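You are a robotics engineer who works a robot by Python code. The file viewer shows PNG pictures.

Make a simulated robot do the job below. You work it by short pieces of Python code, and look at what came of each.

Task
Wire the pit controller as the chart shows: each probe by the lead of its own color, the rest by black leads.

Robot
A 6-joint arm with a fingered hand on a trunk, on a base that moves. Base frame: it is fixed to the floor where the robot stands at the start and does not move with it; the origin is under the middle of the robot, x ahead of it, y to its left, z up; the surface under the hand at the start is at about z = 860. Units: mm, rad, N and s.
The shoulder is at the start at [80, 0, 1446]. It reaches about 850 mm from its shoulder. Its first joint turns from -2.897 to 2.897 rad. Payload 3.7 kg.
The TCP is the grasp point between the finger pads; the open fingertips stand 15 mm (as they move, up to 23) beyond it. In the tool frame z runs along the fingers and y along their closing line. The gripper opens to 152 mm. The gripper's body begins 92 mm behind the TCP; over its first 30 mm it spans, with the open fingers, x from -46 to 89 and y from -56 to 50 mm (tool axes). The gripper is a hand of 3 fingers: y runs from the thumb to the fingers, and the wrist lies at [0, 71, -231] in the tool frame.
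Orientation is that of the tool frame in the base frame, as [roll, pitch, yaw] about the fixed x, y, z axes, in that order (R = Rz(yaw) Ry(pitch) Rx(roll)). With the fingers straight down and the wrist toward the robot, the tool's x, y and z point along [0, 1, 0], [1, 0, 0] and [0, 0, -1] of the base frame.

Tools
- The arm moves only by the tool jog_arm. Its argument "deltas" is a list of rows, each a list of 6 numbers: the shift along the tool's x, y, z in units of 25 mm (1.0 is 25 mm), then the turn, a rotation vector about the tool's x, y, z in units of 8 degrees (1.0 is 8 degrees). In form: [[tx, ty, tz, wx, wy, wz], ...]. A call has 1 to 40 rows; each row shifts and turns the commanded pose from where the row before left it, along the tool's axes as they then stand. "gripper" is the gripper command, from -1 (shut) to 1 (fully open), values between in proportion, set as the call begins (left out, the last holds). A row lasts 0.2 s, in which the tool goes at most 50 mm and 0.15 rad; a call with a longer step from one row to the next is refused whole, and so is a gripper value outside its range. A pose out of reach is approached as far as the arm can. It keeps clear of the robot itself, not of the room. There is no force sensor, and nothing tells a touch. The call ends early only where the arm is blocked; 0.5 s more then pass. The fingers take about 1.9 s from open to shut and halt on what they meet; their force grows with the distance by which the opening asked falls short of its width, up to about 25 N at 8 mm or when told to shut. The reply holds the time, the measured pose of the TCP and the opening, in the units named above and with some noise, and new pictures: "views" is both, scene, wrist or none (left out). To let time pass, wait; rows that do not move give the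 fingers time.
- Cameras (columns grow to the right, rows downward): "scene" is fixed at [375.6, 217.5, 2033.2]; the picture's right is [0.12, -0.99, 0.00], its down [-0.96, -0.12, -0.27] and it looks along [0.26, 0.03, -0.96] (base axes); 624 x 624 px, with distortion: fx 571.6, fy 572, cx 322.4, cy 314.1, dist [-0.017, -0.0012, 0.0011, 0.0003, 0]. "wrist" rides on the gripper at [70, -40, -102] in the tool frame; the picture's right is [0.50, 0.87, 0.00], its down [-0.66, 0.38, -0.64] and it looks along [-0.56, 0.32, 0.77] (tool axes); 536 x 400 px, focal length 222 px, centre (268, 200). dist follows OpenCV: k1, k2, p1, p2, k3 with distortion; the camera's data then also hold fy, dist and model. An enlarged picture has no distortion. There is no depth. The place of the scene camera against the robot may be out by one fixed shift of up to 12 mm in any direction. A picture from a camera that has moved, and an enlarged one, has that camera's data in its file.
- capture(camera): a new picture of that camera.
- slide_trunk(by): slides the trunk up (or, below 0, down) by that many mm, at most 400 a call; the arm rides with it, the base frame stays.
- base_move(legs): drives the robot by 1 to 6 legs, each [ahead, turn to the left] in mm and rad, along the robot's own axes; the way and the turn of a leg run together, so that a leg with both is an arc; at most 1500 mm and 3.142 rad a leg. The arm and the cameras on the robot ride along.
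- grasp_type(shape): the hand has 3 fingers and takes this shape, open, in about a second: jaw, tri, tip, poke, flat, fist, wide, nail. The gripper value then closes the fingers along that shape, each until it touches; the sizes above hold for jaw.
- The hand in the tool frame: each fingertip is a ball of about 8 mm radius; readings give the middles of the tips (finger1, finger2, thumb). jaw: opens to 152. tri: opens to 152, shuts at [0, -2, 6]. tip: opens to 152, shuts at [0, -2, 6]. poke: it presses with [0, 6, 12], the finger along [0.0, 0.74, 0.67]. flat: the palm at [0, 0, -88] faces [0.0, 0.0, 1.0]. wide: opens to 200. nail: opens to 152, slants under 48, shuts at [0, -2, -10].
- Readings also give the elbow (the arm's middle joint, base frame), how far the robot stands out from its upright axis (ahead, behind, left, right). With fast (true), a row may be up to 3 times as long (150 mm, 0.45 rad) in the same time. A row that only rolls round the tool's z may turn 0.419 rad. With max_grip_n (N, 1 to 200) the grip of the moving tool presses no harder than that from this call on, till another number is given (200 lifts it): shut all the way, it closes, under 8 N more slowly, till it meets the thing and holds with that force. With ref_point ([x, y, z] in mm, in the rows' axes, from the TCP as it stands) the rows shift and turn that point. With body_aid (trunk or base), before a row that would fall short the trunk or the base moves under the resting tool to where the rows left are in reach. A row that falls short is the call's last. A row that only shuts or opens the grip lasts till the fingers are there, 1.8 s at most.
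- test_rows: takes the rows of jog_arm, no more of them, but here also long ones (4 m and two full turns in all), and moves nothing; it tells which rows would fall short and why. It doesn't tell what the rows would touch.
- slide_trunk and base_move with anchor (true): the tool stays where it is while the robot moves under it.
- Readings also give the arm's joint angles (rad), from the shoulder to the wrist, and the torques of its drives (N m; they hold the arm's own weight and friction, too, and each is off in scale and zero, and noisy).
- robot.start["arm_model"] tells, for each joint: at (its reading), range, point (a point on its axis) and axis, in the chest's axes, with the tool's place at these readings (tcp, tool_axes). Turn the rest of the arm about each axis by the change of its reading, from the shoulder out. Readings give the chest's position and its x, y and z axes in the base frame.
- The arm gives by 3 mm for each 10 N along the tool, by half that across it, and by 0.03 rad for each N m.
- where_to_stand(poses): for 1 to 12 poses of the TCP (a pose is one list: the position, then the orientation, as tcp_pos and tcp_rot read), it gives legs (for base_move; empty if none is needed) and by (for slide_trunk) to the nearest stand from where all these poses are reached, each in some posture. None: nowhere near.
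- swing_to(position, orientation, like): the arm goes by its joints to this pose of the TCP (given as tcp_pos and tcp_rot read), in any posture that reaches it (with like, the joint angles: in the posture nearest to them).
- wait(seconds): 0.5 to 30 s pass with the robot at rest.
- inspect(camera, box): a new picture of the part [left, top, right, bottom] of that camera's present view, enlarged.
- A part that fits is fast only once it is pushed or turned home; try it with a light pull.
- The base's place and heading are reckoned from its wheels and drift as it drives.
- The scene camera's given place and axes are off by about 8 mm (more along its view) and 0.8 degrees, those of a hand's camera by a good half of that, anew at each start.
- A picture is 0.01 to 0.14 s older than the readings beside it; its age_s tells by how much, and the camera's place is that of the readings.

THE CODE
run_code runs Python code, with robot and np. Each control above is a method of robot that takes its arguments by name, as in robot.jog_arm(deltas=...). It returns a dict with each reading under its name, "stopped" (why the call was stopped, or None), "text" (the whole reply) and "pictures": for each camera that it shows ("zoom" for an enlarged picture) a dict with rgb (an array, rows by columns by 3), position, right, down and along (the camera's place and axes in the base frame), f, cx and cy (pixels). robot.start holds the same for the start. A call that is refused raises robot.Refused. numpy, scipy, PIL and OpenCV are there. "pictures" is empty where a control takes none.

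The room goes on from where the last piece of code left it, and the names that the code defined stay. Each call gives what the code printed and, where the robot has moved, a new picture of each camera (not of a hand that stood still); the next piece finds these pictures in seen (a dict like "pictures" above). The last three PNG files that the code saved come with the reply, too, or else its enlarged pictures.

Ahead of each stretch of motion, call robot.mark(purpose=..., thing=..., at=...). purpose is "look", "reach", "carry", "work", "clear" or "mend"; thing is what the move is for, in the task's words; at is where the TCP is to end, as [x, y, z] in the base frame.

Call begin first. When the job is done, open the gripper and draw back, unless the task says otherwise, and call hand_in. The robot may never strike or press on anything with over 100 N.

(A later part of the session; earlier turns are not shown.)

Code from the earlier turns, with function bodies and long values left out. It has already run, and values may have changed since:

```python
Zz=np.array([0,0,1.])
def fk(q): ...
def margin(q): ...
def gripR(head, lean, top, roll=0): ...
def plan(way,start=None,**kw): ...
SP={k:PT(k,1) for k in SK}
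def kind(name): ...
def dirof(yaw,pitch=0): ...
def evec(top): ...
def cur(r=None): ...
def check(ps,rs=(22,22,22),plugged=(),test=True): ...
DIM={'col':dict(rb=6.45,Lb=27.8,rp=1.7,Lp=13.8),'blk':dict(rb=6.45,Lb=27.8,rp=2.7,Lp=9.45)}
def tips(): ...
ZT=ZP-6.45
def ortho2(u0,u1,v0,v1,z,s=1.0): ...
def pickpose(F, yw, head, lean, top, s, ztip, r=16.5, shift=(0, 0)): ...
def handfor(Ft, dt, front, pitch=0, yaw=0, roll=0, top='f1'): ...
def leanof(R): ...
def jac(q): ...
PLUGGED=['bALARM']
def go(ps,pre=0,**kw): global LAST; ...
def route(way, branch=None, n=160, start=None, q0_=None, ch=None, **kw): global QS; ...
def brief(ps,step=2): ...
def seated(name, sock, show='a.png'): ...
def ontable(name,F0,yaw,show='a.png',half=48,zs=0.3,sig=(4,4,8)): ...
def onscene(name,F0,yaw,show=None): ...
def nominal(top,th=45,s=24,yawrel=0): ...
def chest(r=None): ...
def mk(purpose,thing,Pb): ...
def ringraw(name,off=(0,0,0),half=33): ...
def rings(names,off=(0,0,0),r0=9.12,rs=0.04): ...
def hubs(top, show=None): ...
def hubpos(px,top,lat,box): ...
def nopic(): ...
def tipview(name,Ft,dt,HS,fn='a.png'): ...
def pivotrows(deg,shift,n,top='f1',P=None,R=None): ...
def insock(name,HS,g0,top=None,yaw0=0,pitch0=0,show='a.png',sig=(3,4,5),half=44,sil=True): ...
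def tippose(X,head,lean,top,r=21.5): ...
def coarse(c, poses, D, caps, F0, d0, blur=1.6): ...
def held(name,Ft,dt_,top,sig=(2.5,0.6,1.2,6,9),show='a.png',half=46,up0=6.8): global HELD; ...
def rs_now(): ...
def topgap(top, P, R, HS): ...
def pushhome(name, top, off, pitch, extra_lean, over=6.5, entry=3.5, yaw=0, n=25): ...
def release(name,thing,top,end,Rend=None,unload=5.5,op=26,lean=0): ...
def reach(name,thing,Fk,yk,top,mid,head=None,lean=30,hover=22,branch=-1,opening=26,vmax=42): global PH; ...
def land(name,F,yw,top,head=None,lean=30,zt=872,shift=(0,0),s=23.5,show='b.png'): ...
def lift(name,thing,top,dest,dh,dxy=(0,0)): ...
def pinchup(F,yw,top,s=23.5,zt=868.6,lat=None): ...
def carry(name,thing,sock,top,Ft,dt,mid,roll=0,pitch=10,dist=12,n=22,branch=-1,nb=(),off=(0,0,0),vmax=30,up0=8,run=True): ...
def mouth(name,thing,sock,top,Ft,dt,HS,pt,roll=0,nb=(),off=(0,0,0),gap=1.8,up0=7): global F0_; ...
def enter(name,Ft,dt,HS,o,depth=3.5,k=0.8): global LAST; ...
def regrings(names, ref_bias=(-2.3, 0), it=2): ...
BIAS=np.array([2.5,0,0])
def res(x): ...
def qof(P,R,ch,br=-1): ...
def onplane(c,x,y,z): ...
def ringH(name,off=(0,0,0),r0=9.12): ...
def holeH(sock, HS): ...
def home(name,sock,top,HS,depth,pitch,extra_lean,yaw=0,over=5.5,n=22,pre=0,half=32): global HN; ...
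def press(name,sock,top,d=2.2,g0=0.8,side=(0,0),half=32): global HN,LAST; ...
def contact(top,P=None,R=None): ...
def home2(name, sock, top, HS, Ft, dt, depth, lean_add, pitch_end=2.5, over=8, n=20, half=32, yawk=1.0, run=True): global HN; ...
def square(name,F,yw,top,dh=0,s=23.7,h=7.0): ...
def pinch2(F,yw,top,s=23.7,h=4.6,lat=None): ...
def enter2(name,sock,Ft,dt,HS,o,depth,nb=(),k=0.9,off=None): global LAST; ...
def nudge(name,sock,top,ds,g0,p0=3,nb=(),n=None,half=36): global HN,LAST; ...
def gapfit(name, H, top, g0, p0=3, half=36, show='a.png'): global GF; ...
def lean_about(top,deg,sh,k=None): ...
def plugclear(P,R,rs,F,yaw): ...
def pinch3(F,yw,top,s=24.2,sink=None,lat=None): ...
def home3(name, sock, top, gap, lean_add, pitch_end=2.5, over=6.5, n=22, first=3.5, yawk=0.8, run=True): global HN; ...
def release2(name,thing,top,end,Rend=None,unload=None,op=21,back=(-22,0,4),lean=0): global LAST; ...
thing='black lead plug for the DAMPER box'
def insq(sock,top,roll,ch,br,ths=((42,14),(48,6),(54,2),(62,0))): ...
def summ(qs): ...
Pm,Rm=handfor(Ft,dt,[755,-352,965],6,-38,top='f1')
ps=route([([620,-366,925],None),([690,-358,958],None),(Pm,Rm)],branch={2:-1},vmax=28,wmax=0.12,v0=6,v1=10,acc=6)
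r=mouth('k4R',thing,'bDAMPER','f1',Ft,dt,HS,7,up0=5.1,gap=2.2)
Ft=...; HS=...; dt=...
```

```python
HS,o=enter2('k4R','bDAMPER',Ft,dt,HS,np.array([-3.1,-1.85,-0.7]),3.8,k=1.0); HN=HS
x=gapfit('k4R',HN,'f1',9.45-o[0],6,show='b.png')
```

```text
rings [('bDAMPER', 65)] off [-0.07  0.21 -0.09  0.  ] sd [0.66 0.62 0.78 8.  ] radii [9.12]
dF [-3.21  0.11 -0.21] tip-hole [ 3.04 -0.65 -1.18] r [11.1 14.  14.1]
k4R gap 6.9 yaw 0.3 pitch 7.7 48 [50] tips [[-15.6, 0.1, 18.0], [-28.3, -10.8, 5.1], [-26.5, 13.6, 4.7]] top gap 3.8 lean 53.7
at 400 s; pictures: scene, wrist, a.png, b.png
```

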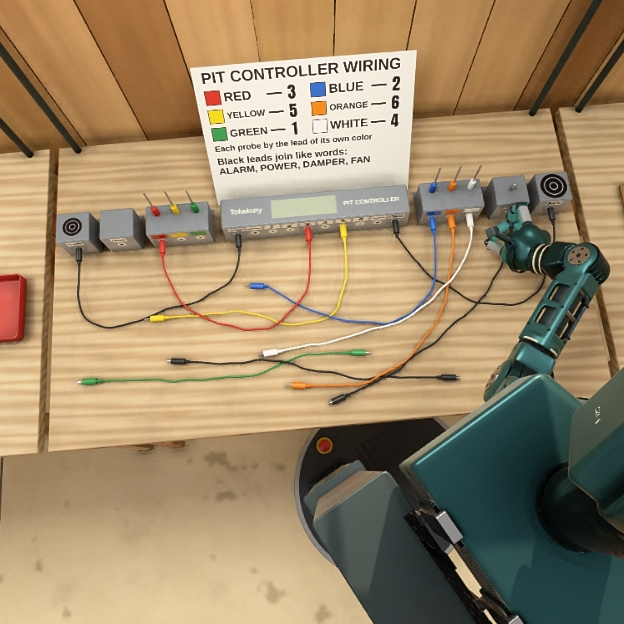

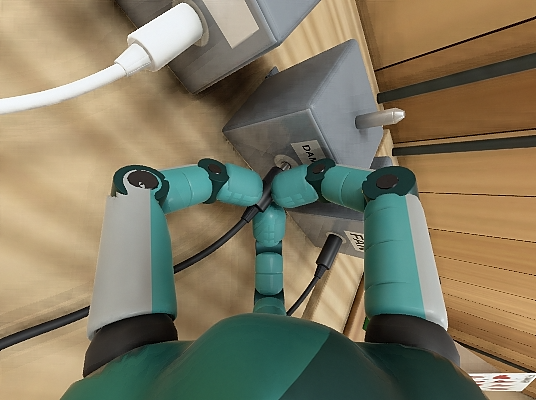

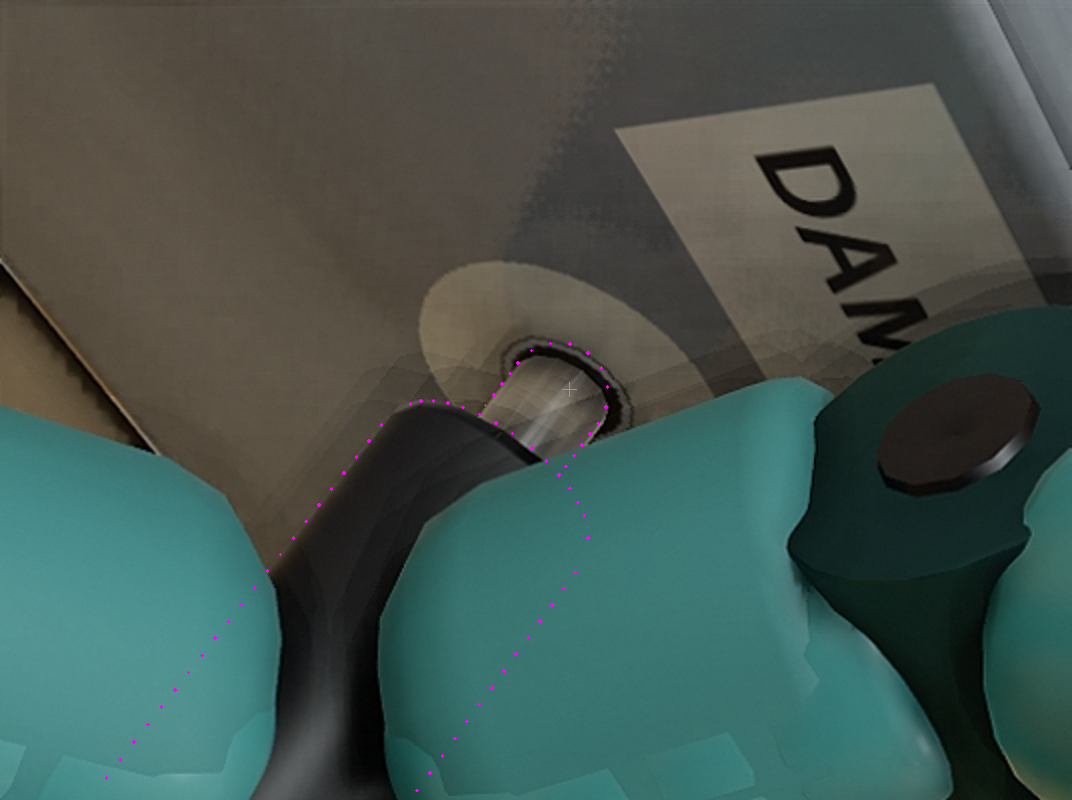

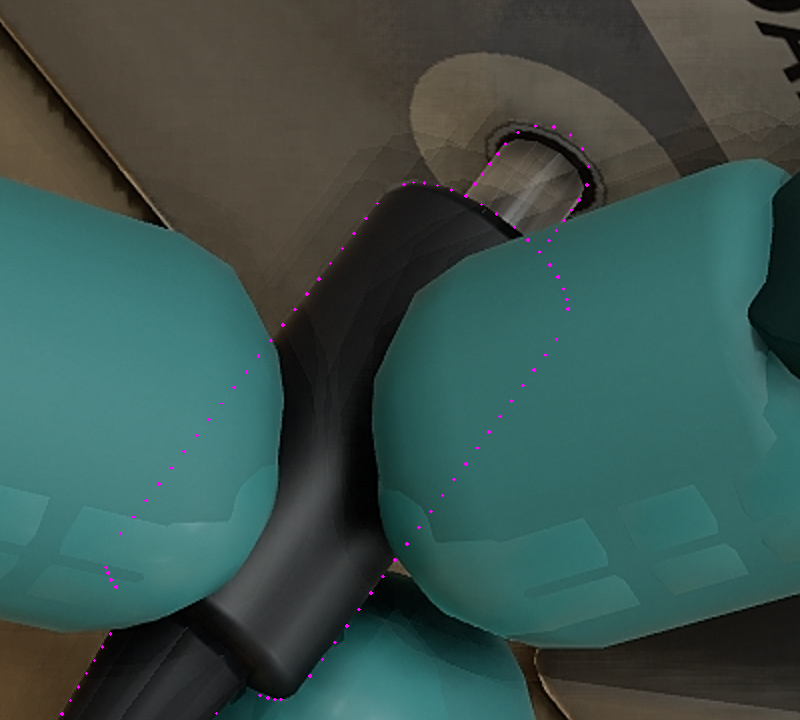

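```python
x=home3('k4R','bDAMPER','f1',x[0],10,pitch_end=0,over=7.5,first=2.0)
```

```text
lean 63.7 top gap at flush 3.9 clear at flush {'table': (22.4, 'f27'), 'box': (3.6, 'f13'), 'probe': (80.1, 'thumb3'), 'chart': (193.4, 'thumb4'), 'plugs': (27.0, 'thumb7')}
rows 7 clear {'table': (22.3, 'f27'), 'box': (-6.3, 'f13'), 'probe': (71.8, 'thumb3'), 'chart': (184.2, 'cam'), 'plugs': (21.0, 'thumb7')} margin [2.46 1.44 1.2  1.97 0.37 2.76] max dq 0.06 nan 0 elbow min z 1050 qend [-0.39  0.32  1.31  0.89 -1.49  0.06]
every row is in reach
t 401.6 P [ 899.8  -315.32  899.69] open 12.3 r [9.8, 13.7, 12.9] tz [-12.9, -12.0, -12.3] F [-13.1   0.9   1. ] stopped None
  err [-5.5   1.27  0.25] mrad [-2.13  0.86  4.91] q [-0.38  0.3   1.32  0.89 -1.5   0.06]
dF [-14.82   1.19   2.45]
ring inl 54 r 9.13 moved [ 0.89  0.02 -0.64]
k4R gap 0.4 yaw -1.3 pitch 0.6 43 [47] tips [[-21.2, 0.5, 17.9], [-28.2, -10.1, 2.5], [-27.7, 12.7, 3.2]] top gap 4.5 lean 63.6
at 402 s; pictures: scene, wrist, a.png
```

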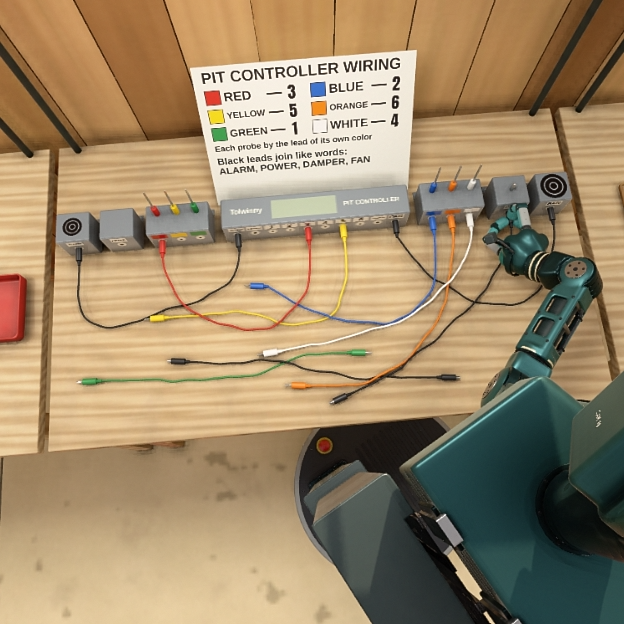

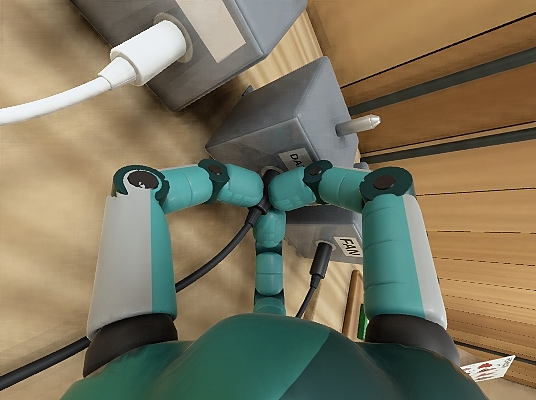

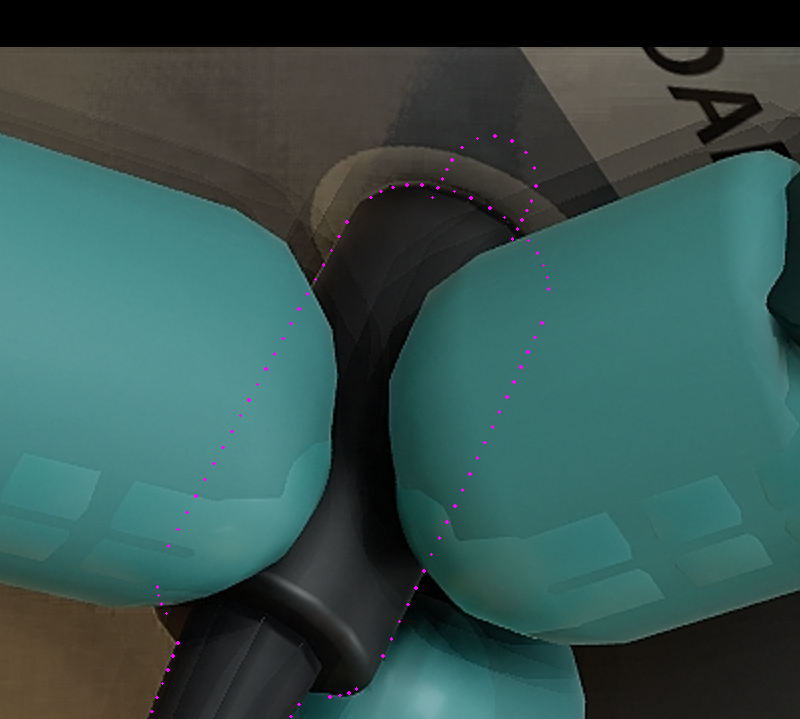

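```python
release2('k4R',thing,'f1',[-62,8,44],gripR(0,52,'f1'),back=(-24,0,6),op=26)
PLUGGED.append('bDAMPER'); seated('k4R','bDAMPER')
im=ortho2(480,800,-300,300,ZT+3,2.4); im.save('b.png')
```

```text
unload 6.2 dF [-5.89 -0.04  3.07]
[(901, -315, 902, 64), (892, -315, 904, 64), (880, -315, 907, 64), (864, -315, 915, 63), (851, -312, 927, 59), (843, -309, 938, 55), (839, -307, 946, 52)]
rows 6 clear {'table': (23.3, 'f23'), 'box': (-3.0, 'f12'), 'probe': (73.5, 'thumb3'), 'chart': (186.7, 'thumb3'), 'plugs': (21.8, 'thumb7')} margin [2.48 1.36 0.85 1.97 0.09 2.65] max dq 0.11 nan 0 elbow min z 1043 qend [-0.34  0.25  1.71  0.82 -1.92  0.35]
every row is in reach
t 403.9 P [ 838.51 -307.17  945.34] open 25.8 r [20.7, 21.0, 21.5] tz [-10.1, -10.2, -9.9] F [-2.  -0.3  1.1] stopped None
  err [-0.28  0.06 -0.82] mrad [ 0.82 -0.66  2.65] q [-0.33  0.26  1.7   0.82 -1.92  0.34]
at 404 s; pictures: scene, wrist, a.png, b.png
```

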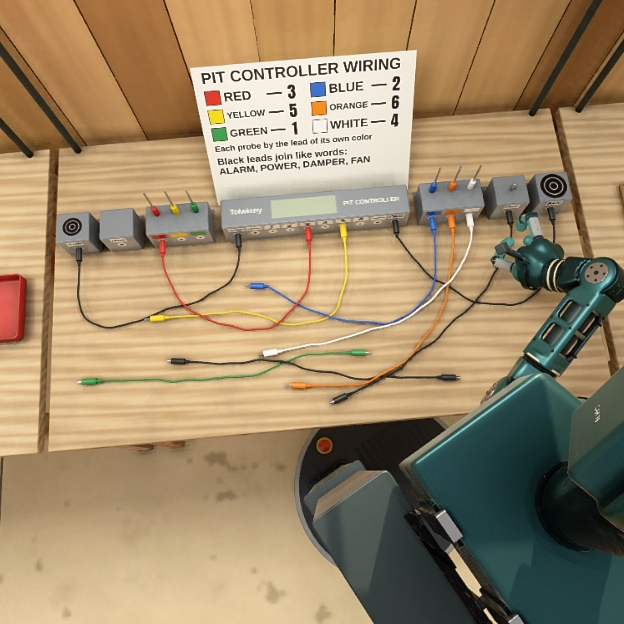

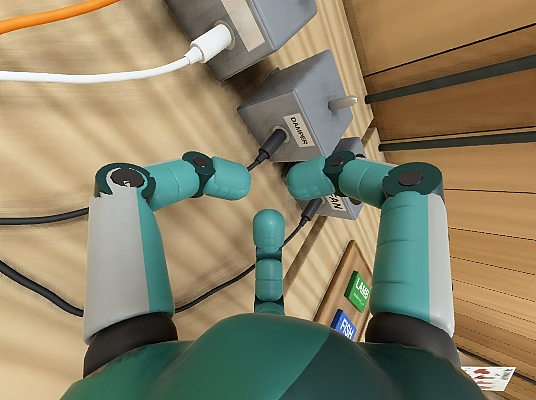

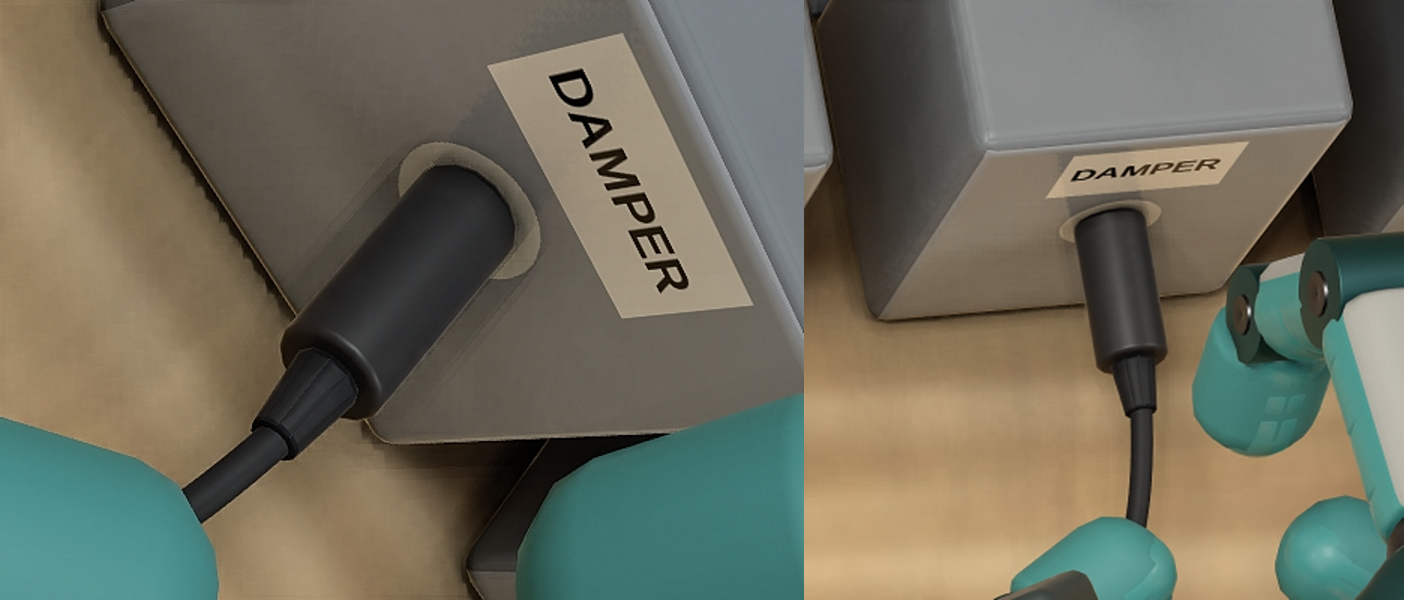

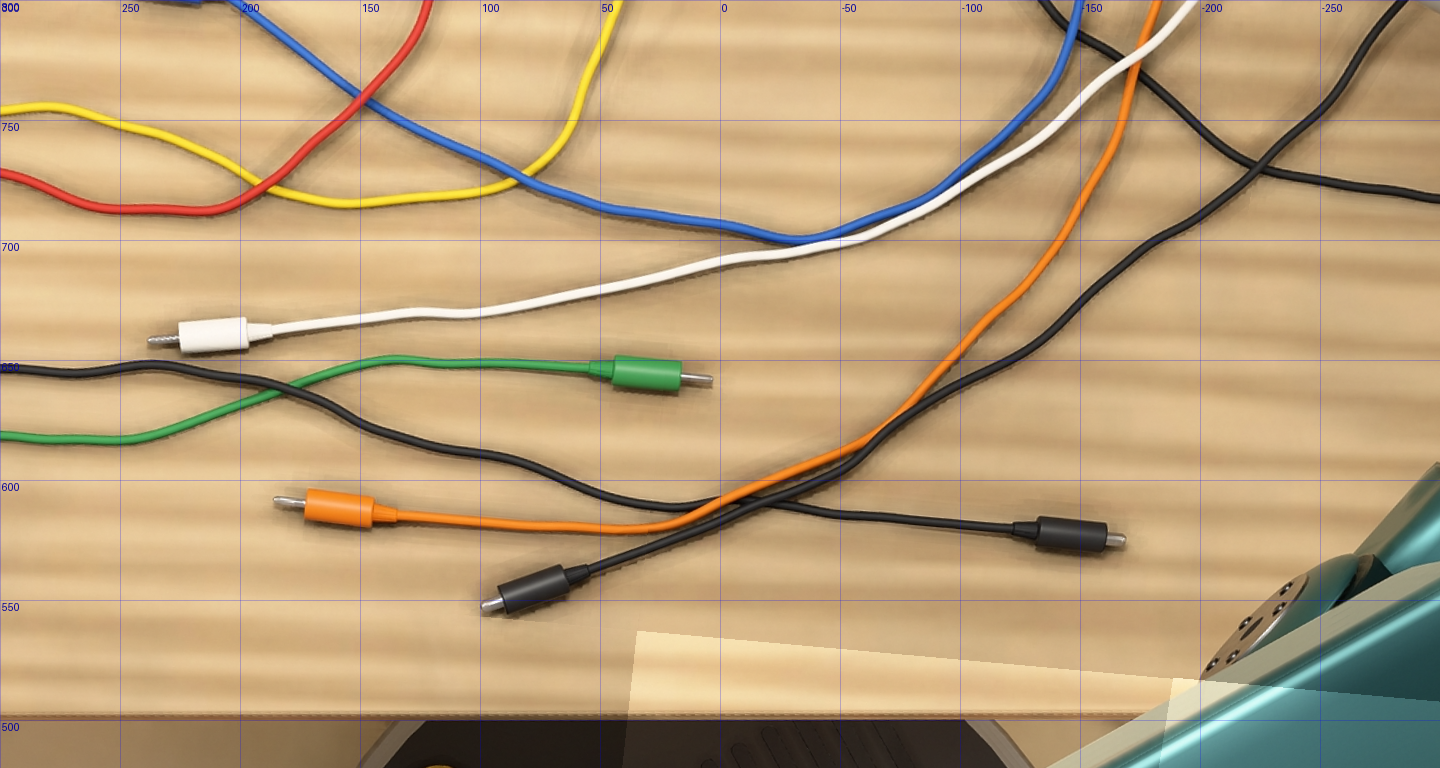

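```python
Fk,yk=onscene('orL',(591,172),85); F4,y4=onscene('k4L',(550,92),108)
C0,Rc=chest(); ch=(C0,Rc)
for nm,Fx,hs in (('orL',Fk-[18,0,0],(80,90,100,110)),('k4L',F4,(85,95,105,112))):
  for hd in hs:
    P_,R_=pickpose(Fx-BIAS,hd,hd,30,'thumb',24.3,869); q=qof(P_,R_,ch); q2=qof(P_+[0,0,28],R_,ch)
    print(nm,hd,None if q is None else (np.round(q,2),round(margin(q).min(),2)),None if q2 is None else round(margin(q2).min(),2),None if q is None else np.round(C0+Rc@fk(q)[2][2]))
```

```text
orL scene [589.53 172.31  82.55] [499] [317] edge [589.65 172.19  82.47] 67 66
k4L scene [550.73  90.83 106.97] [483] [173] edge [549.52  90.64 109.44] 67 59
orL 80 (array([-1.72, -0.37,  2.04,  0.99, -0.86,  2.05]), np.float64(0.52)) 0.42 [ 327. -175. 1038.]
orL 90 (array([-1.61, -0.29,  1.99,  1.11, -1.12,  1.9 ]), np.float64(0.58)) 0.47 [ 343. -153. 1032.]
orL 100 (array([-1.54, -0.21,  1.92,  1.17, -1.34,  1.82]), np.float64(0.65)) 0.54 [ 368. -136. 1028.]
orL 110 (array([-1.52, -0.11,  1.83,  1.21, -1.53,  1.75]), np.float64(0.48)) 0.44 [ 396. -121. 1026.]
k4L 85 (array([-1.23, -0.49,  2.11,  1.2 , -1.35,  1.71]), np.float64(0.45)) 0.34 [ 271. -141. 1052.]
k4L 95 (array([-1.2 , -0.39,  2.06,  1.22, -1.56,  1.68]), np.float64(0.45)) 0.4 [ 302. -132. 1040.]
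k4L 105 (array([-1.2 , -0.29,  1.99,  1.24, -1.73,  1.65]), np.float64(0.28)) 0.25 [ 335. -129. 1032.]
k4L 112 (array([-1.22, -0.23,  1.94,  1.24, -1.83,  1.63]), np.float64(0.18)) 0.15 [ 357. -126. 1029.]
at 404 s; pictures: 2594_zoom.png, 2595_zoom.png
```

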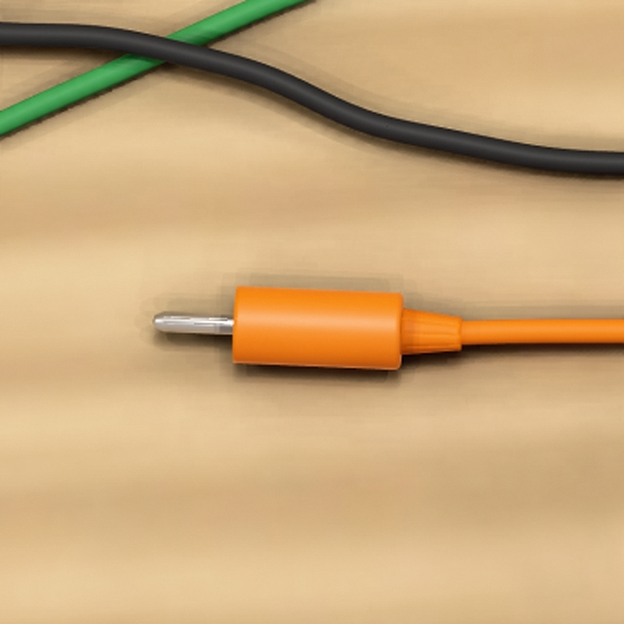

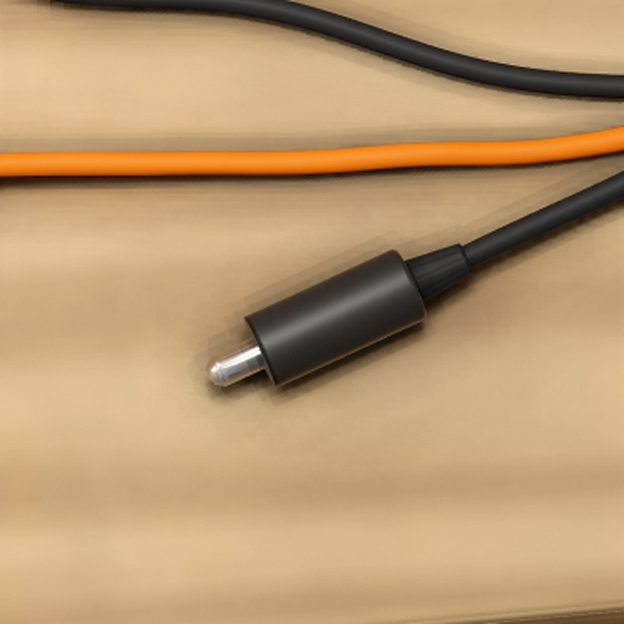

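```python
thing='orange lead plug for socket 6'
M=Fk-BIAS-19*dirof(yk); Ph,Rh=tippose([M[0],M[1],874.3],88,30,'thumb',21.2)
way=[(np.array([775,-200,955.]),None),(np.array([668,20,940.]),None),(Ph+[8,-20,42],Rh),(Ph+[0,0,21],Rh)]
ps=route(way,branch={2:-1,3:-1},vmax=42,v0=8,v1=5,acc=9); brief(ps,2)
if check(ps,(21.2,)*3):
    mk('reach',thing,Ph); go(ps)
    F,yw=ontable('orL',Fk-BIAS,yk)
```

```text
[(839, -307, 945, 52), (826, -288, 948, 50), (801, -245, 953, 45), (768, -186, 955, 38), (734, -117, 952, 30), (700, -43, 946, 26), (663, 30, 939, 26), (620, 99, 928, 28), (592, 150, 912, 30), (585, 167, 892, 30)]
rows 18 clear {'table': (26.6, 'f13'), 'box': (63.3, 'f10'), 'probe': (111.5, 'f13'), 'chart': (214.5, 'f13'), 'plugs': (55.7, 'f20')} margin [1.25 0.89 0.27 1.8  0.09 0.95] max dq 0.19 nan 0 elbow min z 1026 qend [-1.61 -0.25  2.06  1.05 -1.13  2.03]
every row is in reach
t 407.9 P [584.69 165.4  889.07] open 25.8 r [20.7, 21.0, 21.5] tz [-10.1, -10.2, -9.9] F [ 0.9  2.  -1.4] stopped None
  err [-0.46 -2.03 -3.04] mrad [0.93 7.86 0.32] q [-1.6  -0.25  2.05  1.06 -1.14  2.02]
orL sil [586.69 173.11  82.46 863.85] [186] [131] edge [586.5  173.13  82.78 863.56] 45 44
at 408 s; pictures: scene, wrist, a.png
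```

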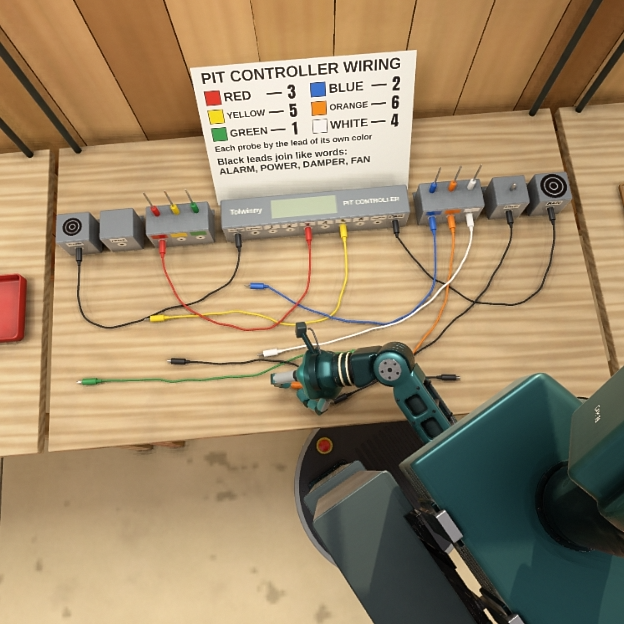

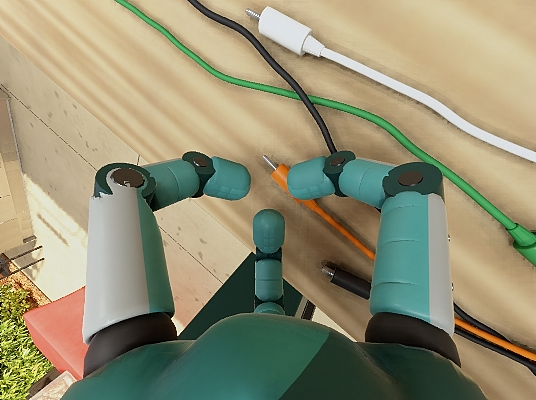

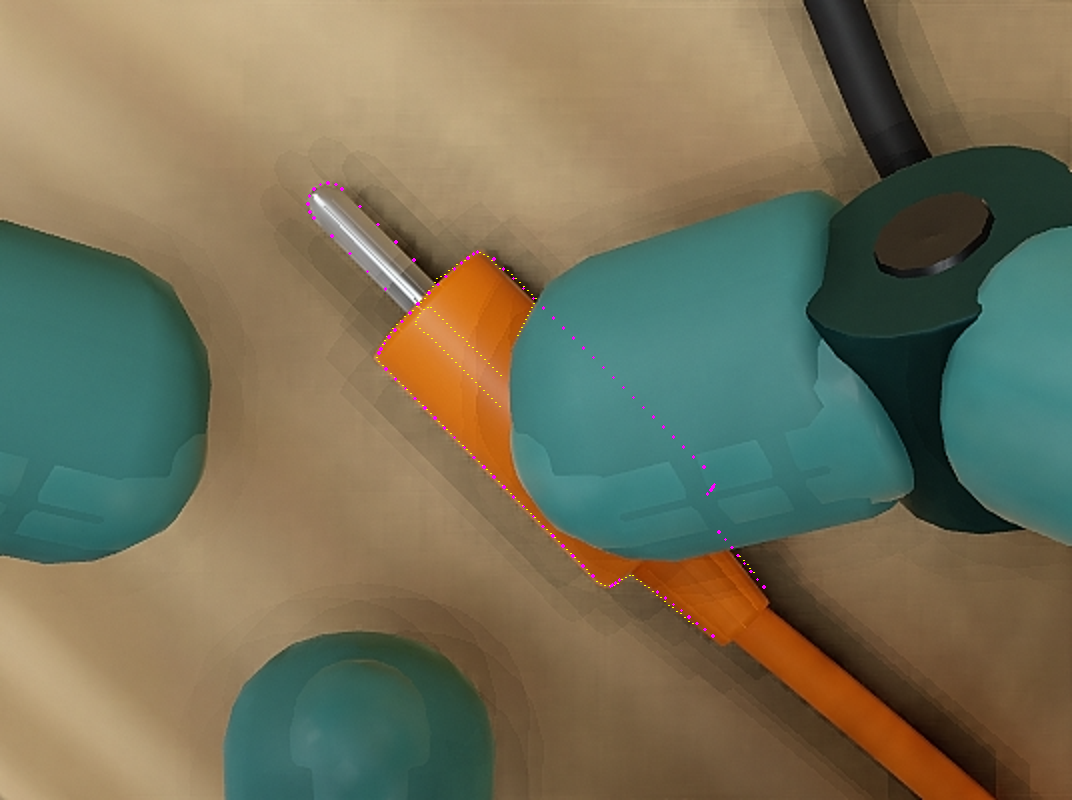

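```python
M=F-18*dirof(yw); Ph,Rh=tippose([M[0],M[1],873.6],89,30,'thumb',21); P,R=cur(); print(Ph-P)
ps=plan([(Ph+[0,0,9],Rh),(Ph+[-2,0,0.3],Rh),(Ph+[-13,0,0],Rh),(Ph+[-24,-0.5,0],Rh)],vmax=8,v0=5,v1=3,acc=4); brief(ps,1)
if check(ps,(21,)*3):
    go(ps); print(tips())
    F1,yw1=ontable('orL',F+[-20,0,0],92,sig=(6,6,20))
    T=tips(); d=dirof(yw1); print('tips',[np.round([(t-F1)@d,(t-F1)@np.cross(Zz,d),t[2]],1).tolist() for t in T])
```

```text
[ -0.21   3.86 -18.71]
[(585, 165, 889, 30), (585, 168, 883, 30), (584, 169, 876, 30), (580, 169, 871, 30), (573, 169, 870, 30), (565, 169, 870, 30), (560, 169, 870, 30)]
rows 6 clear {'table': (4.9, 'f13'), 'box': (236.9, 'cam'), 'probe': (325.6, 'cam'), 'chart': (319.5, 'cam'), 'plugs': (215.9, 'cam')} margin [1.19 0.84 0.52 1.78 0.87 0.98] max dq 0.03 nan 0 elbow min z 1030 qend [-1.68 -0.31  2.02  1.07 -1.05  1.96]
every row is in reach
t 409.5 P [560.94 170.14 873.21] open 25.9 r [20.7, 21.0, 21.5] tz [-10.1, -10.2, -9.9] F [ 1.3 -0.3  0.7] stopped None
  err [0.46 1.38 2.84] mrad [-1.13 -6.91  2.32] q [-1.68 -0.3   2.03  1.06 -1.05  1.97]
[[578.09 155.14 876.49]
 [542.21 156.76 876.98]
 [560.31 183.84 892.51]]
orL sil [566.01 173.57  89.56 863.9 ] [247] [149] edge [565.97 173.51  89.42 863.93] 45 45
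tips [[-18.2, -12.3, 876.5], [-17.0, 23.6, 877.0], [10.3, 5.8, 892.5]]
at 409 s; pictures: scene, wrist, a.png
```

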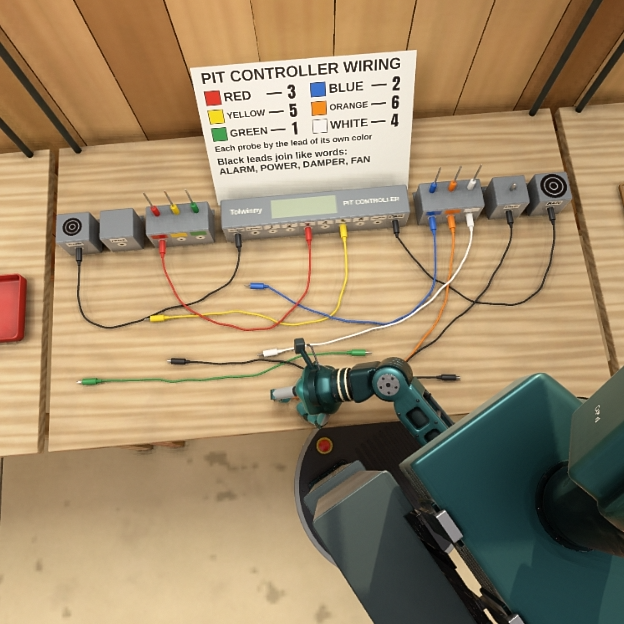

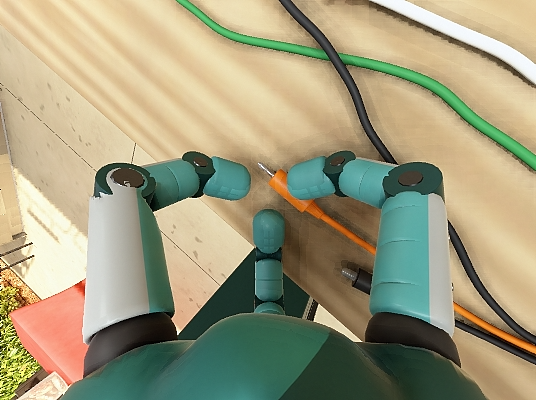

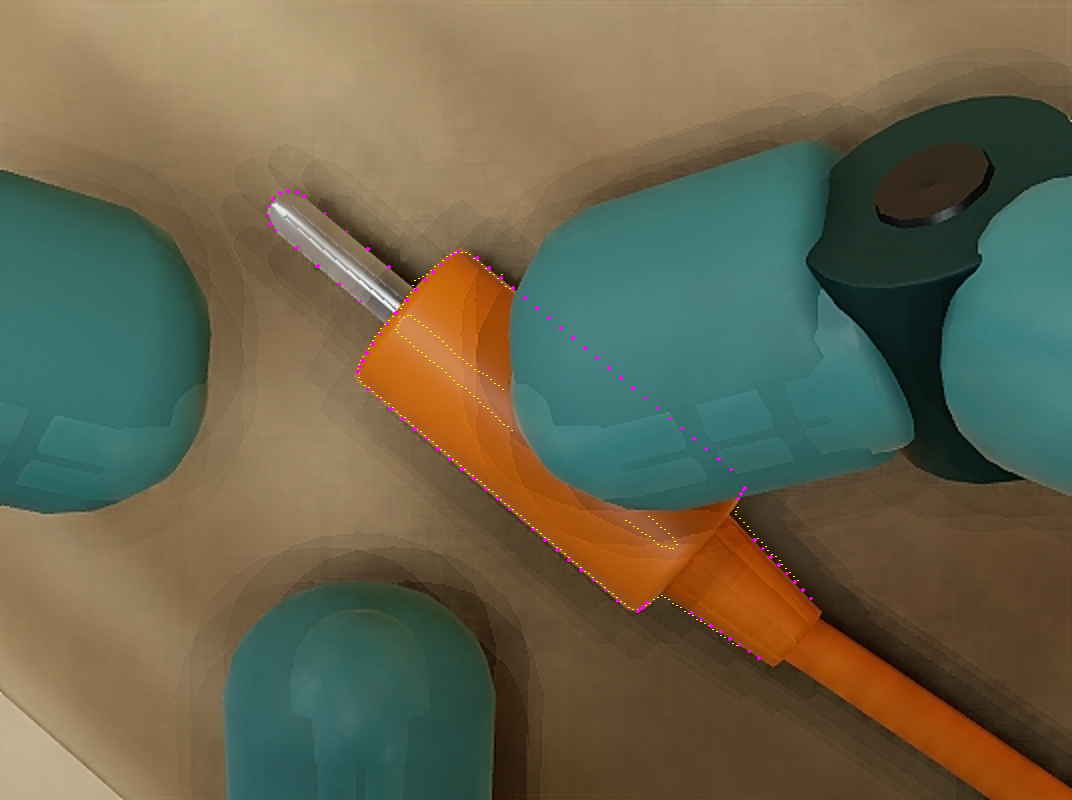

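```python
def settle(name,F,yw,top,head=None,s=24.5,zt=869.8):
    Ph,Rh=pickpose(F,yw,yw if head is None else head,30,top,s,zt); P,R=cur()
    ps=plan([(Ph+[0,0,min(4,max(1,P[2]-Ph[2]-1))],Rh),(Ph,Rh)],vmax=6,wmax=0.08,v0=4,v1=3,acc=4)
    if not check(ps,(21,)*3): return None
    go(ps); F1,yw1=ontable(name,F,yw,sig=(2.5,2.5,4),show='b.png')
    T=tips(); d=dirof(yw1); print('tips',[np.round([(t-F1)@d,(t-F1)@np.cross(Zz,d),t[2]],1).tolist() for t in T]); return F1,yw1
def pickup(name,thing,top,F1,yw1,dest,dh,dxy,s=24.5,head=None):
    idx=[i for i,nm in enumerate(('f1','f2','thumb')) if nm!=top]; T=tips(); d=dirof(yw1); pc=T[idx].mean(0); P,R=cur()
    e=R@evec(top); mis=np.degrees(np.arctan2(e[1],e[0]))-yw1
    if abs((pc-F1)@np.cross(Zz,d))>4 or abs(-(pc-F1)@d-27)>4 or abs(mis)>4.5: print('not square',mis); return None
    rt=pinch3(F1,yw1,top,s=s)
    if rt<8.8: print('held too high'); return None
    return lift(name,thing,top,dest,dh,dxy)
F1,yw1=settle('orL',F1,yw1,'thumb')
r=pickup('orL',thing,'thumb',F1,yw1,SP['c6']-[30,0,0],-8,(16,-6))
if r: Ft,dt=r
```

```text
rows 3 clear {'table': (1.4, 'f13'), 'box': (252.9, 'cam'), 'probe': (345.0, 'cam'), 'chart': (338.8, 'cam'), 'plugs': (228.2, 'cam')} margin [1.18 0.85 0.54 1.76 0.91 1.03] max dq 0.03 nan 0 elbow min z 1033 qend [-1.62 -0.3   2.    1.1  -1.09  1.92]
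every row is in reach
t 410.5 P [565.49 159.25 867.26] open 25.9 r [20.7, 21.0, 21.5] tz [-10.1, -10.2, -9.9] F [ 1.9 -0.2 -0.7] stopped None
  err [-0.35 -1.81  0.45] mrad [ 0.92  3.41 -6.01] q [-1.61 -0.31  2.    1.1  -1.1   1.92]
orL sil [566.5  172.52  89.05 864.98] [425] [342] edge [565.93 172.49  89.96 864.69] 53 52
tips [[-28.3, -16.7, 870.3], [-26.6, 19.1, 871.2], [0.4, 0.9, 886.6]]
shift [1.19 0.34 0.  ] sink 3.3
t 411.7 P [566.31 161.56 865.26] open 14.3 r [14.4, 14.8, 12.6] tz [-10.4, -10.7, -11.1] F [-0.6 -1.   4.6] stopped None
tip z [870.81 871.16 881.17] top r 12.6
rows 5 clear {'table': (1.3, 'f13'), 'box': (247.5, 'cam'), 'probe': (342.2, 'cam'), 'chart': (325.9, 'cam'), 'plugs': (226.8, 'cam')} margin [1.24 0.82 0.44 1.76 0.89 0.93] max dq 0.06 nan 0 elbow min z 1032 qend [-1.61 -0.34  2.12  1.03 -1.01  2.07]
every row is in reach
t 413.3 P [581.98 155.23 897.06] open 13.6 r [14.4, 14.9, 12.7] tz [-10.4, -9.9, -11.6] F [-0.1 -0.4  0.2] stopped None
  err [-0.33 -0.33 -1.19] mrad [ 1.04 -3.87  3.9 ] q [-1.6  -0.34  2.12  1.03 -1.02  2.05]
orL coarse [1.84 0.75 1.09 0.39 2.66] 67 edge [1.78 0.47 1.71 1.74 0.5 ] inl 50 [55] | s 24.9 yaw 83.1 pitch -3.7 th_rel 35.5 yaw_rel 1.7
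at 413 s; pictures: scene, wrist, b.png, a.png
```

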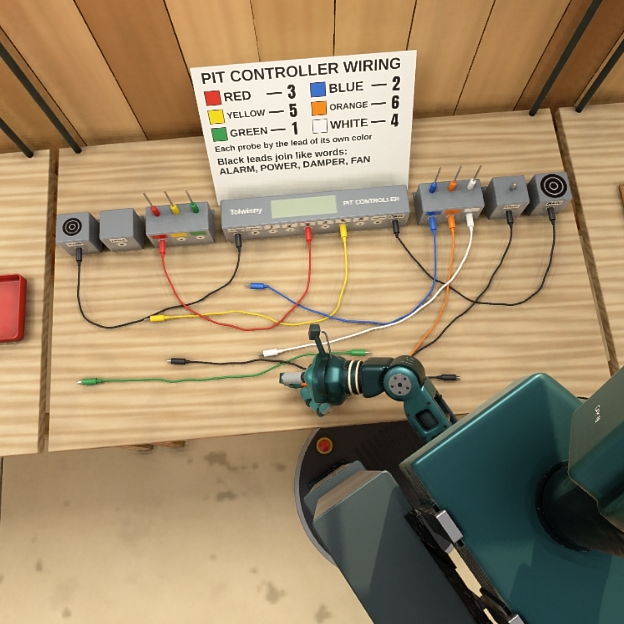

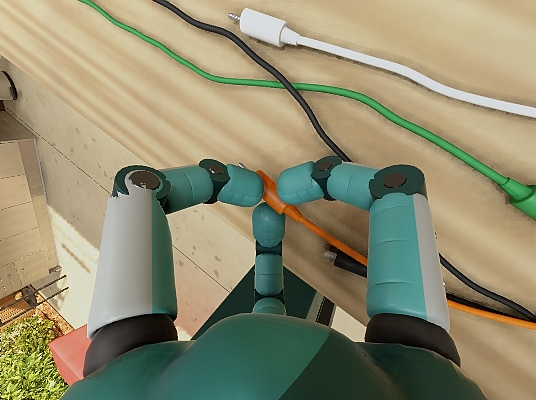

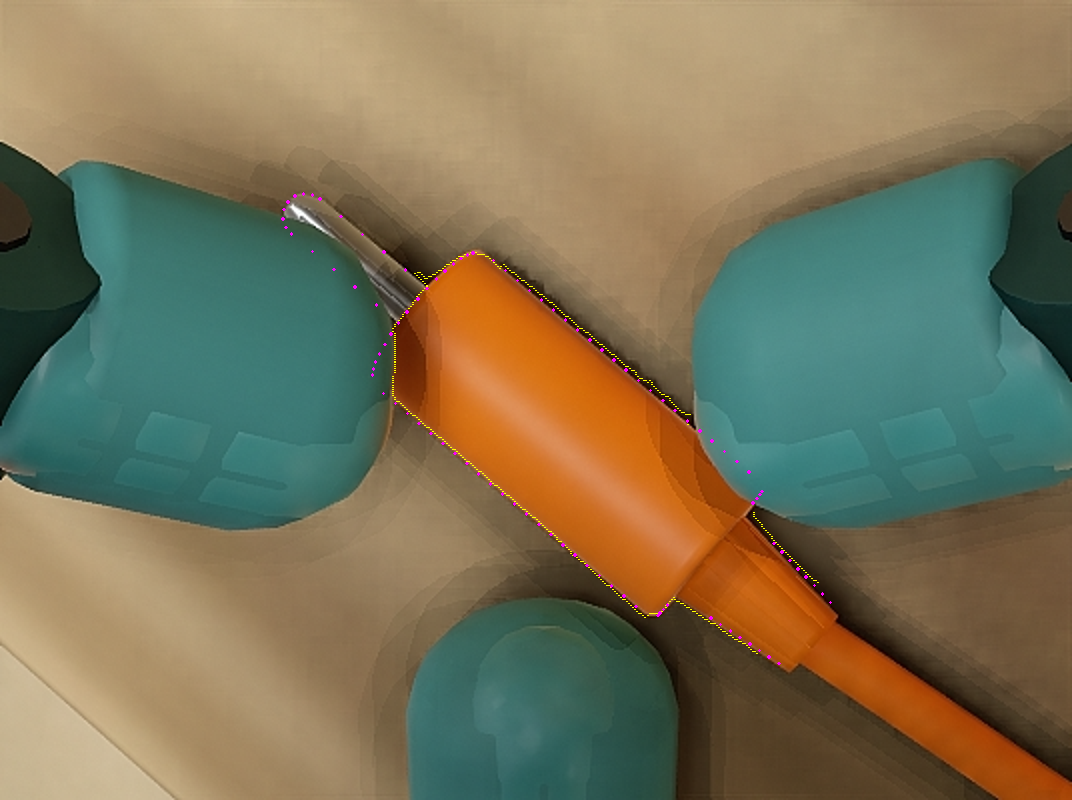

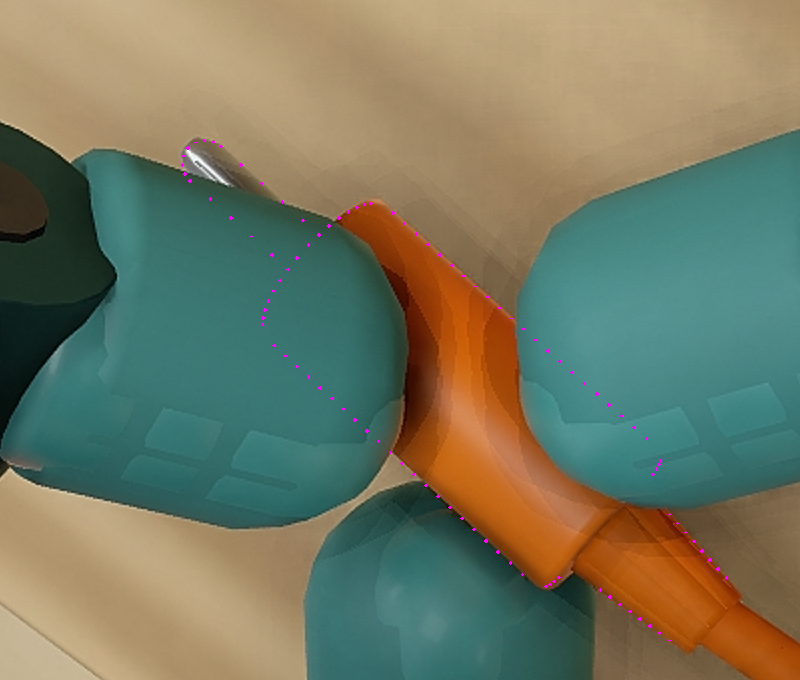

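```python
mid=[([625,125,935],None),([715,55,962],None),([805,5,930],None)]
r=carry('orL',thing,'c6','thumb',Ft,dt,mid,roll=26,pitch=14,n=18,branch=1,nb=('cDAMPER',),up0=5.7,dist=16,run=False)
print(np.round(QS[::16],2))
```

```text
pre [868.38  -1.67 887.81] 54.8
[(582, 155, 897, 32), (596, 146, 912, 36), (631, 121, 938, 45), (680, 80, 957, 52), (748, 32, 956, 56), (819, 5, 918, 56), (862, 1, 888, 55)]
rows 19 clear {'table': (0.7, 'f17'), 'box': (20.1, 'thumb3'), 'probe': (113.9, 'cam'), 'chart': (110.2, 'thumb3'), 'plugs': (19.4, 'f22')} margin [1.25 0.62 0.36 1.65 0.76 0.5 ] max dq 0.12 nan 0 elbow min z 1026 qend [-1.29 -0.1   1.6   1.09  0.16  2.5 ]
every row is in reach
[[-1.61 -0.34  2.12  1.04 -1.01  2.05]
 [-1.58 -0.45  2.19  1.09 -0.73  2.06]
 [-1.57 -0.5   2.2   1.13 -0.49  2.07]
 [-1.55 -0.53  2.2   1.16 -0.29  2.09]
 [-1.53 -0.52  2.18  1.18 -0.13  2.11]
 [-1.49 -0.49  2.14  1.2  -0.01  2.14]
 [-1.44 -0.43  2.06  1.21  0.08  2.19]
 [-1.39 -0.36  1.96  1.21  0.15  2.23]
 [-1.37 -0.27  1.84  1.22  0.19  2.29]
 [-1.34 -0.18  1.69  1.22  0.2   2.36]]
at 413 s; pictures: scene, wrist
```

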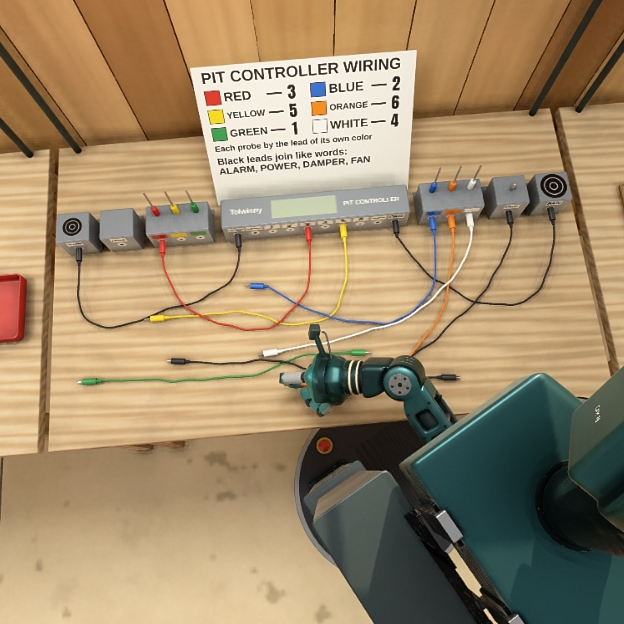

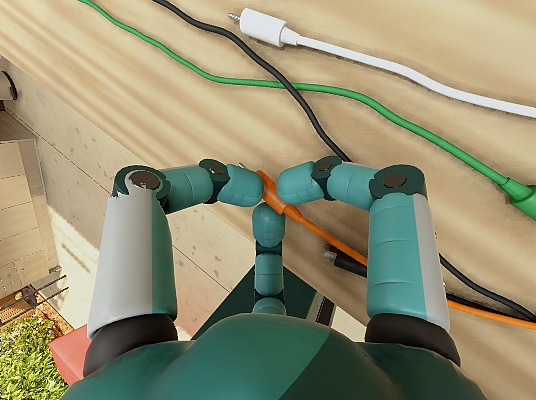

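```python
def carry2(name,thing,sock,top,Ft,dt,mid,roll=0,th=46,pitch=4,dist=15,n=18,branch=-1,nb=(),off=(0,0,0),vmax=30,run=True,yaw=0,dz=1.5):
    # aim with the plug as it will sit in the firm grip
    Lp=DIM[kind(name)]['Lp']; Fe,de=nominal(top,th,27,0); Pa,Ra=handfor(Fe,de,SP[sock]-BIAS+[0,0,dz]-(Lp+dist)*dirof(0,pitch),pitch,yaw,roll=roll,top=top); print('pre',Pa,leanof(Ra))
    P,R=cur(); sv=np.sign(Pa[1]-P[1]); way=list(mid)+[(Pa+[-20,-3*sv,4],Ra),(Pa,Ra)]
    ps=route(way,branch={len(way)-2:branch,len(way)-1:branch},vmax=vmax,wmax=0.12,v0=6,v1=4,acc=6); brief(ps,3)
    if not check(ps,rs_now()) or not run: return None
    mk('carry',thing,Pa); go(ps,max_grip_n=n)
    Ft,dt=held(name,Ft,dt,top,up0=5.6,sig=(2.5,0.6,1.3,6,10)); print('r',np.round(rs_now(),1))
    HS=rings([sock]+list(nb),off); print('tip-hole',HELD['F']+Lp*HELD['d']-HS)
    print('top gap at flush by pitch',[(pt,leanof(handfor(Ft,dt,HS,pt,roll=roll,top=top)[1]),topgap(top,*handfor(Ft,dt,HS,pt,roll=roll,top=top),HS)) for pt in (0,6,12,18)])
    return Ft,dt,HS
r=carry2('orL',thing,'c6','thumb',Ft,dt,mid,roll=26,branch=1,nb=('cDAMPER',),run=False)
print(np.round(QS[::16],2))
```

```text
pre [867.14  -0.82 898.6 ] 55.1
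[(582, 155, 897, 32), (593, 148, 909, 37), (620, 129, 932, 45), (660, 97, 950, 52), (719, 52, 962, 57), (789, 9, 938, 58), (849, 2, 902, 55)]
rows 20 clear {'table': (11.0, 'f17'), 'box': (22.2, 'thumb3'), 'probe': (122.1, 'cam'), 'chart': (112.4, 'thumb3'), 'plugs': (19.9, 'f22')} margin [1.25 0.62 0.39 1.4  0.68 0.81] max dq 0.11 nan 0 elbow min z 1026 qend [-1.34 -0.11  1.65  1.4   0.25  2.2 ]
every row is in reach
[[-1.61 -0.34  2.12  1.04 -1.01  2.05]
 [-1.56 -0.45  2.16  1.16 -0.71  2.05]
 [-1.55 -0.51  2.17  1.26 -0.46  2.06]
 [-1.54 -0.53  2.17  1.33 -0.25  2.06]
 [-1.53 -0.53  2.16  1.39 -0.08  2.06]
 [-1.51 -0.5   2.13  1.42  0.05  2.07]
 [-1.48 -0.45  2.08  1.45  0.15  2.08]
 [-1.44 -0.38  1.99  1.46  0.22  2.09]
 [-1.41 -0.3   1.89  1.47  0.26  2.11]
 [-1.39 -0.2   1.76  1.47  0.28  2.12]]
at 413 s; pictures: scene, wrist
```

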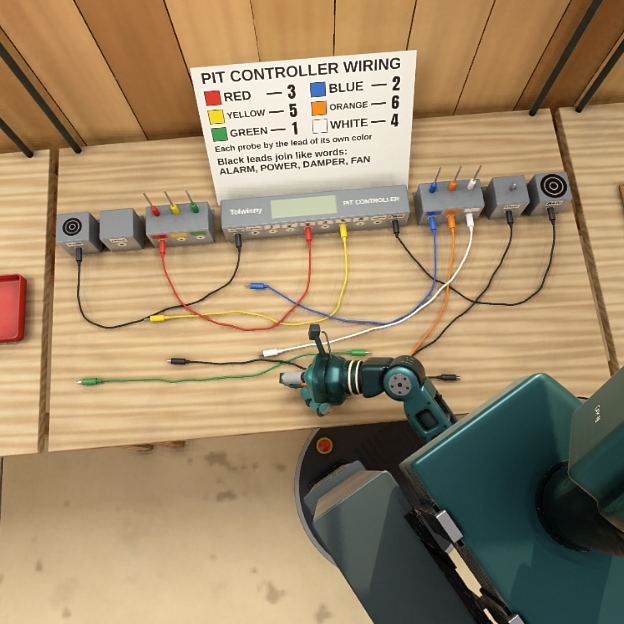

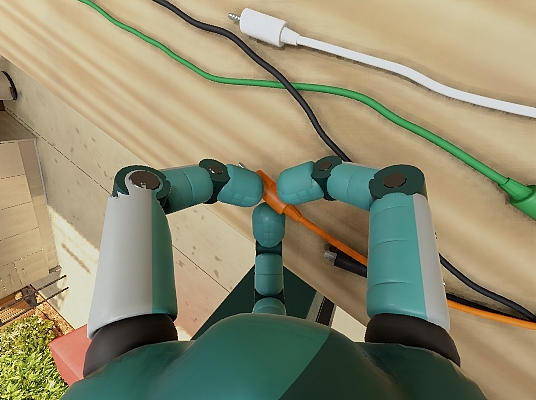

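```python
r=carry2('orL',thing,'c6','thumb',Ft,dt,mid,roll=26,branch=1,nb=('cDAMPER',))
if r: Ft,dt,HS=r
```

```text
pre [867.14  -0.82 898.6 ] 55.1
[(582, 155, 897, 32), (593, 148, 909, 37), (620, 129, 932, 45), (660, 97, 950, 52), (719, 52, 962, 57), (789, 9, 938, 58), (849, 2, 902, 55)]
rows 20 clear {'table': (11.0, 'f17'), 'box': (22.2, 'thumb3'), 'probe': (122.1, 'cam'), 'chart': (112.4, 'thumb3'), 'plugs': (19.9, 'f22')} margin [1.25 0.62 0.39 1.4  0.68 0.81] max dq 0.11 nan 0 elbow min z 1026 qend [-1.34 -0.11  1.65  1.4   0.25  2.2 ]
every row is in reach
t 417.8 P [868.07   0.02 896.97] open 10.9 r [13.9, 13.4, 10.6] tz [-11.7, -10.8, -10.9] F [ 2.9 -0.1 -1.8] stopped None
  err [ 0.92  0.85 -1.63] mrad [ 1.52  0.14 -5.04] q [-1.34 -0.11  1.64  1.4   0.26  2.2 ]
orL coarse [  0.75   0.8    2.89  -0.81 -14.79] 54 edge [  0.75   0.72   3.21  -0.87 -14.99] inl 55 [56] | s 27.0 yaw 2.4 pitch 0.3 th_rel 50.5 yaw_rel 0.8
r [13.9 13.3 10.6]
rings [('c6', 120), ('cDAMPER', 120)] off [-1.31  4.75  0.86 -0.59] sd [0.32 0.31 0.22 6.21] radii [9.13 9.12]
tip-hole [-16.13  -2.89  -0.89]
top gap at flush by pitch [(0, 54.8, -6.7), (6, 60.5, -3.3), (12, 66.2, -0.1), (18, 71.9, 3.0)]
at 418 s; pictures: scene, wrist, a.png
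```

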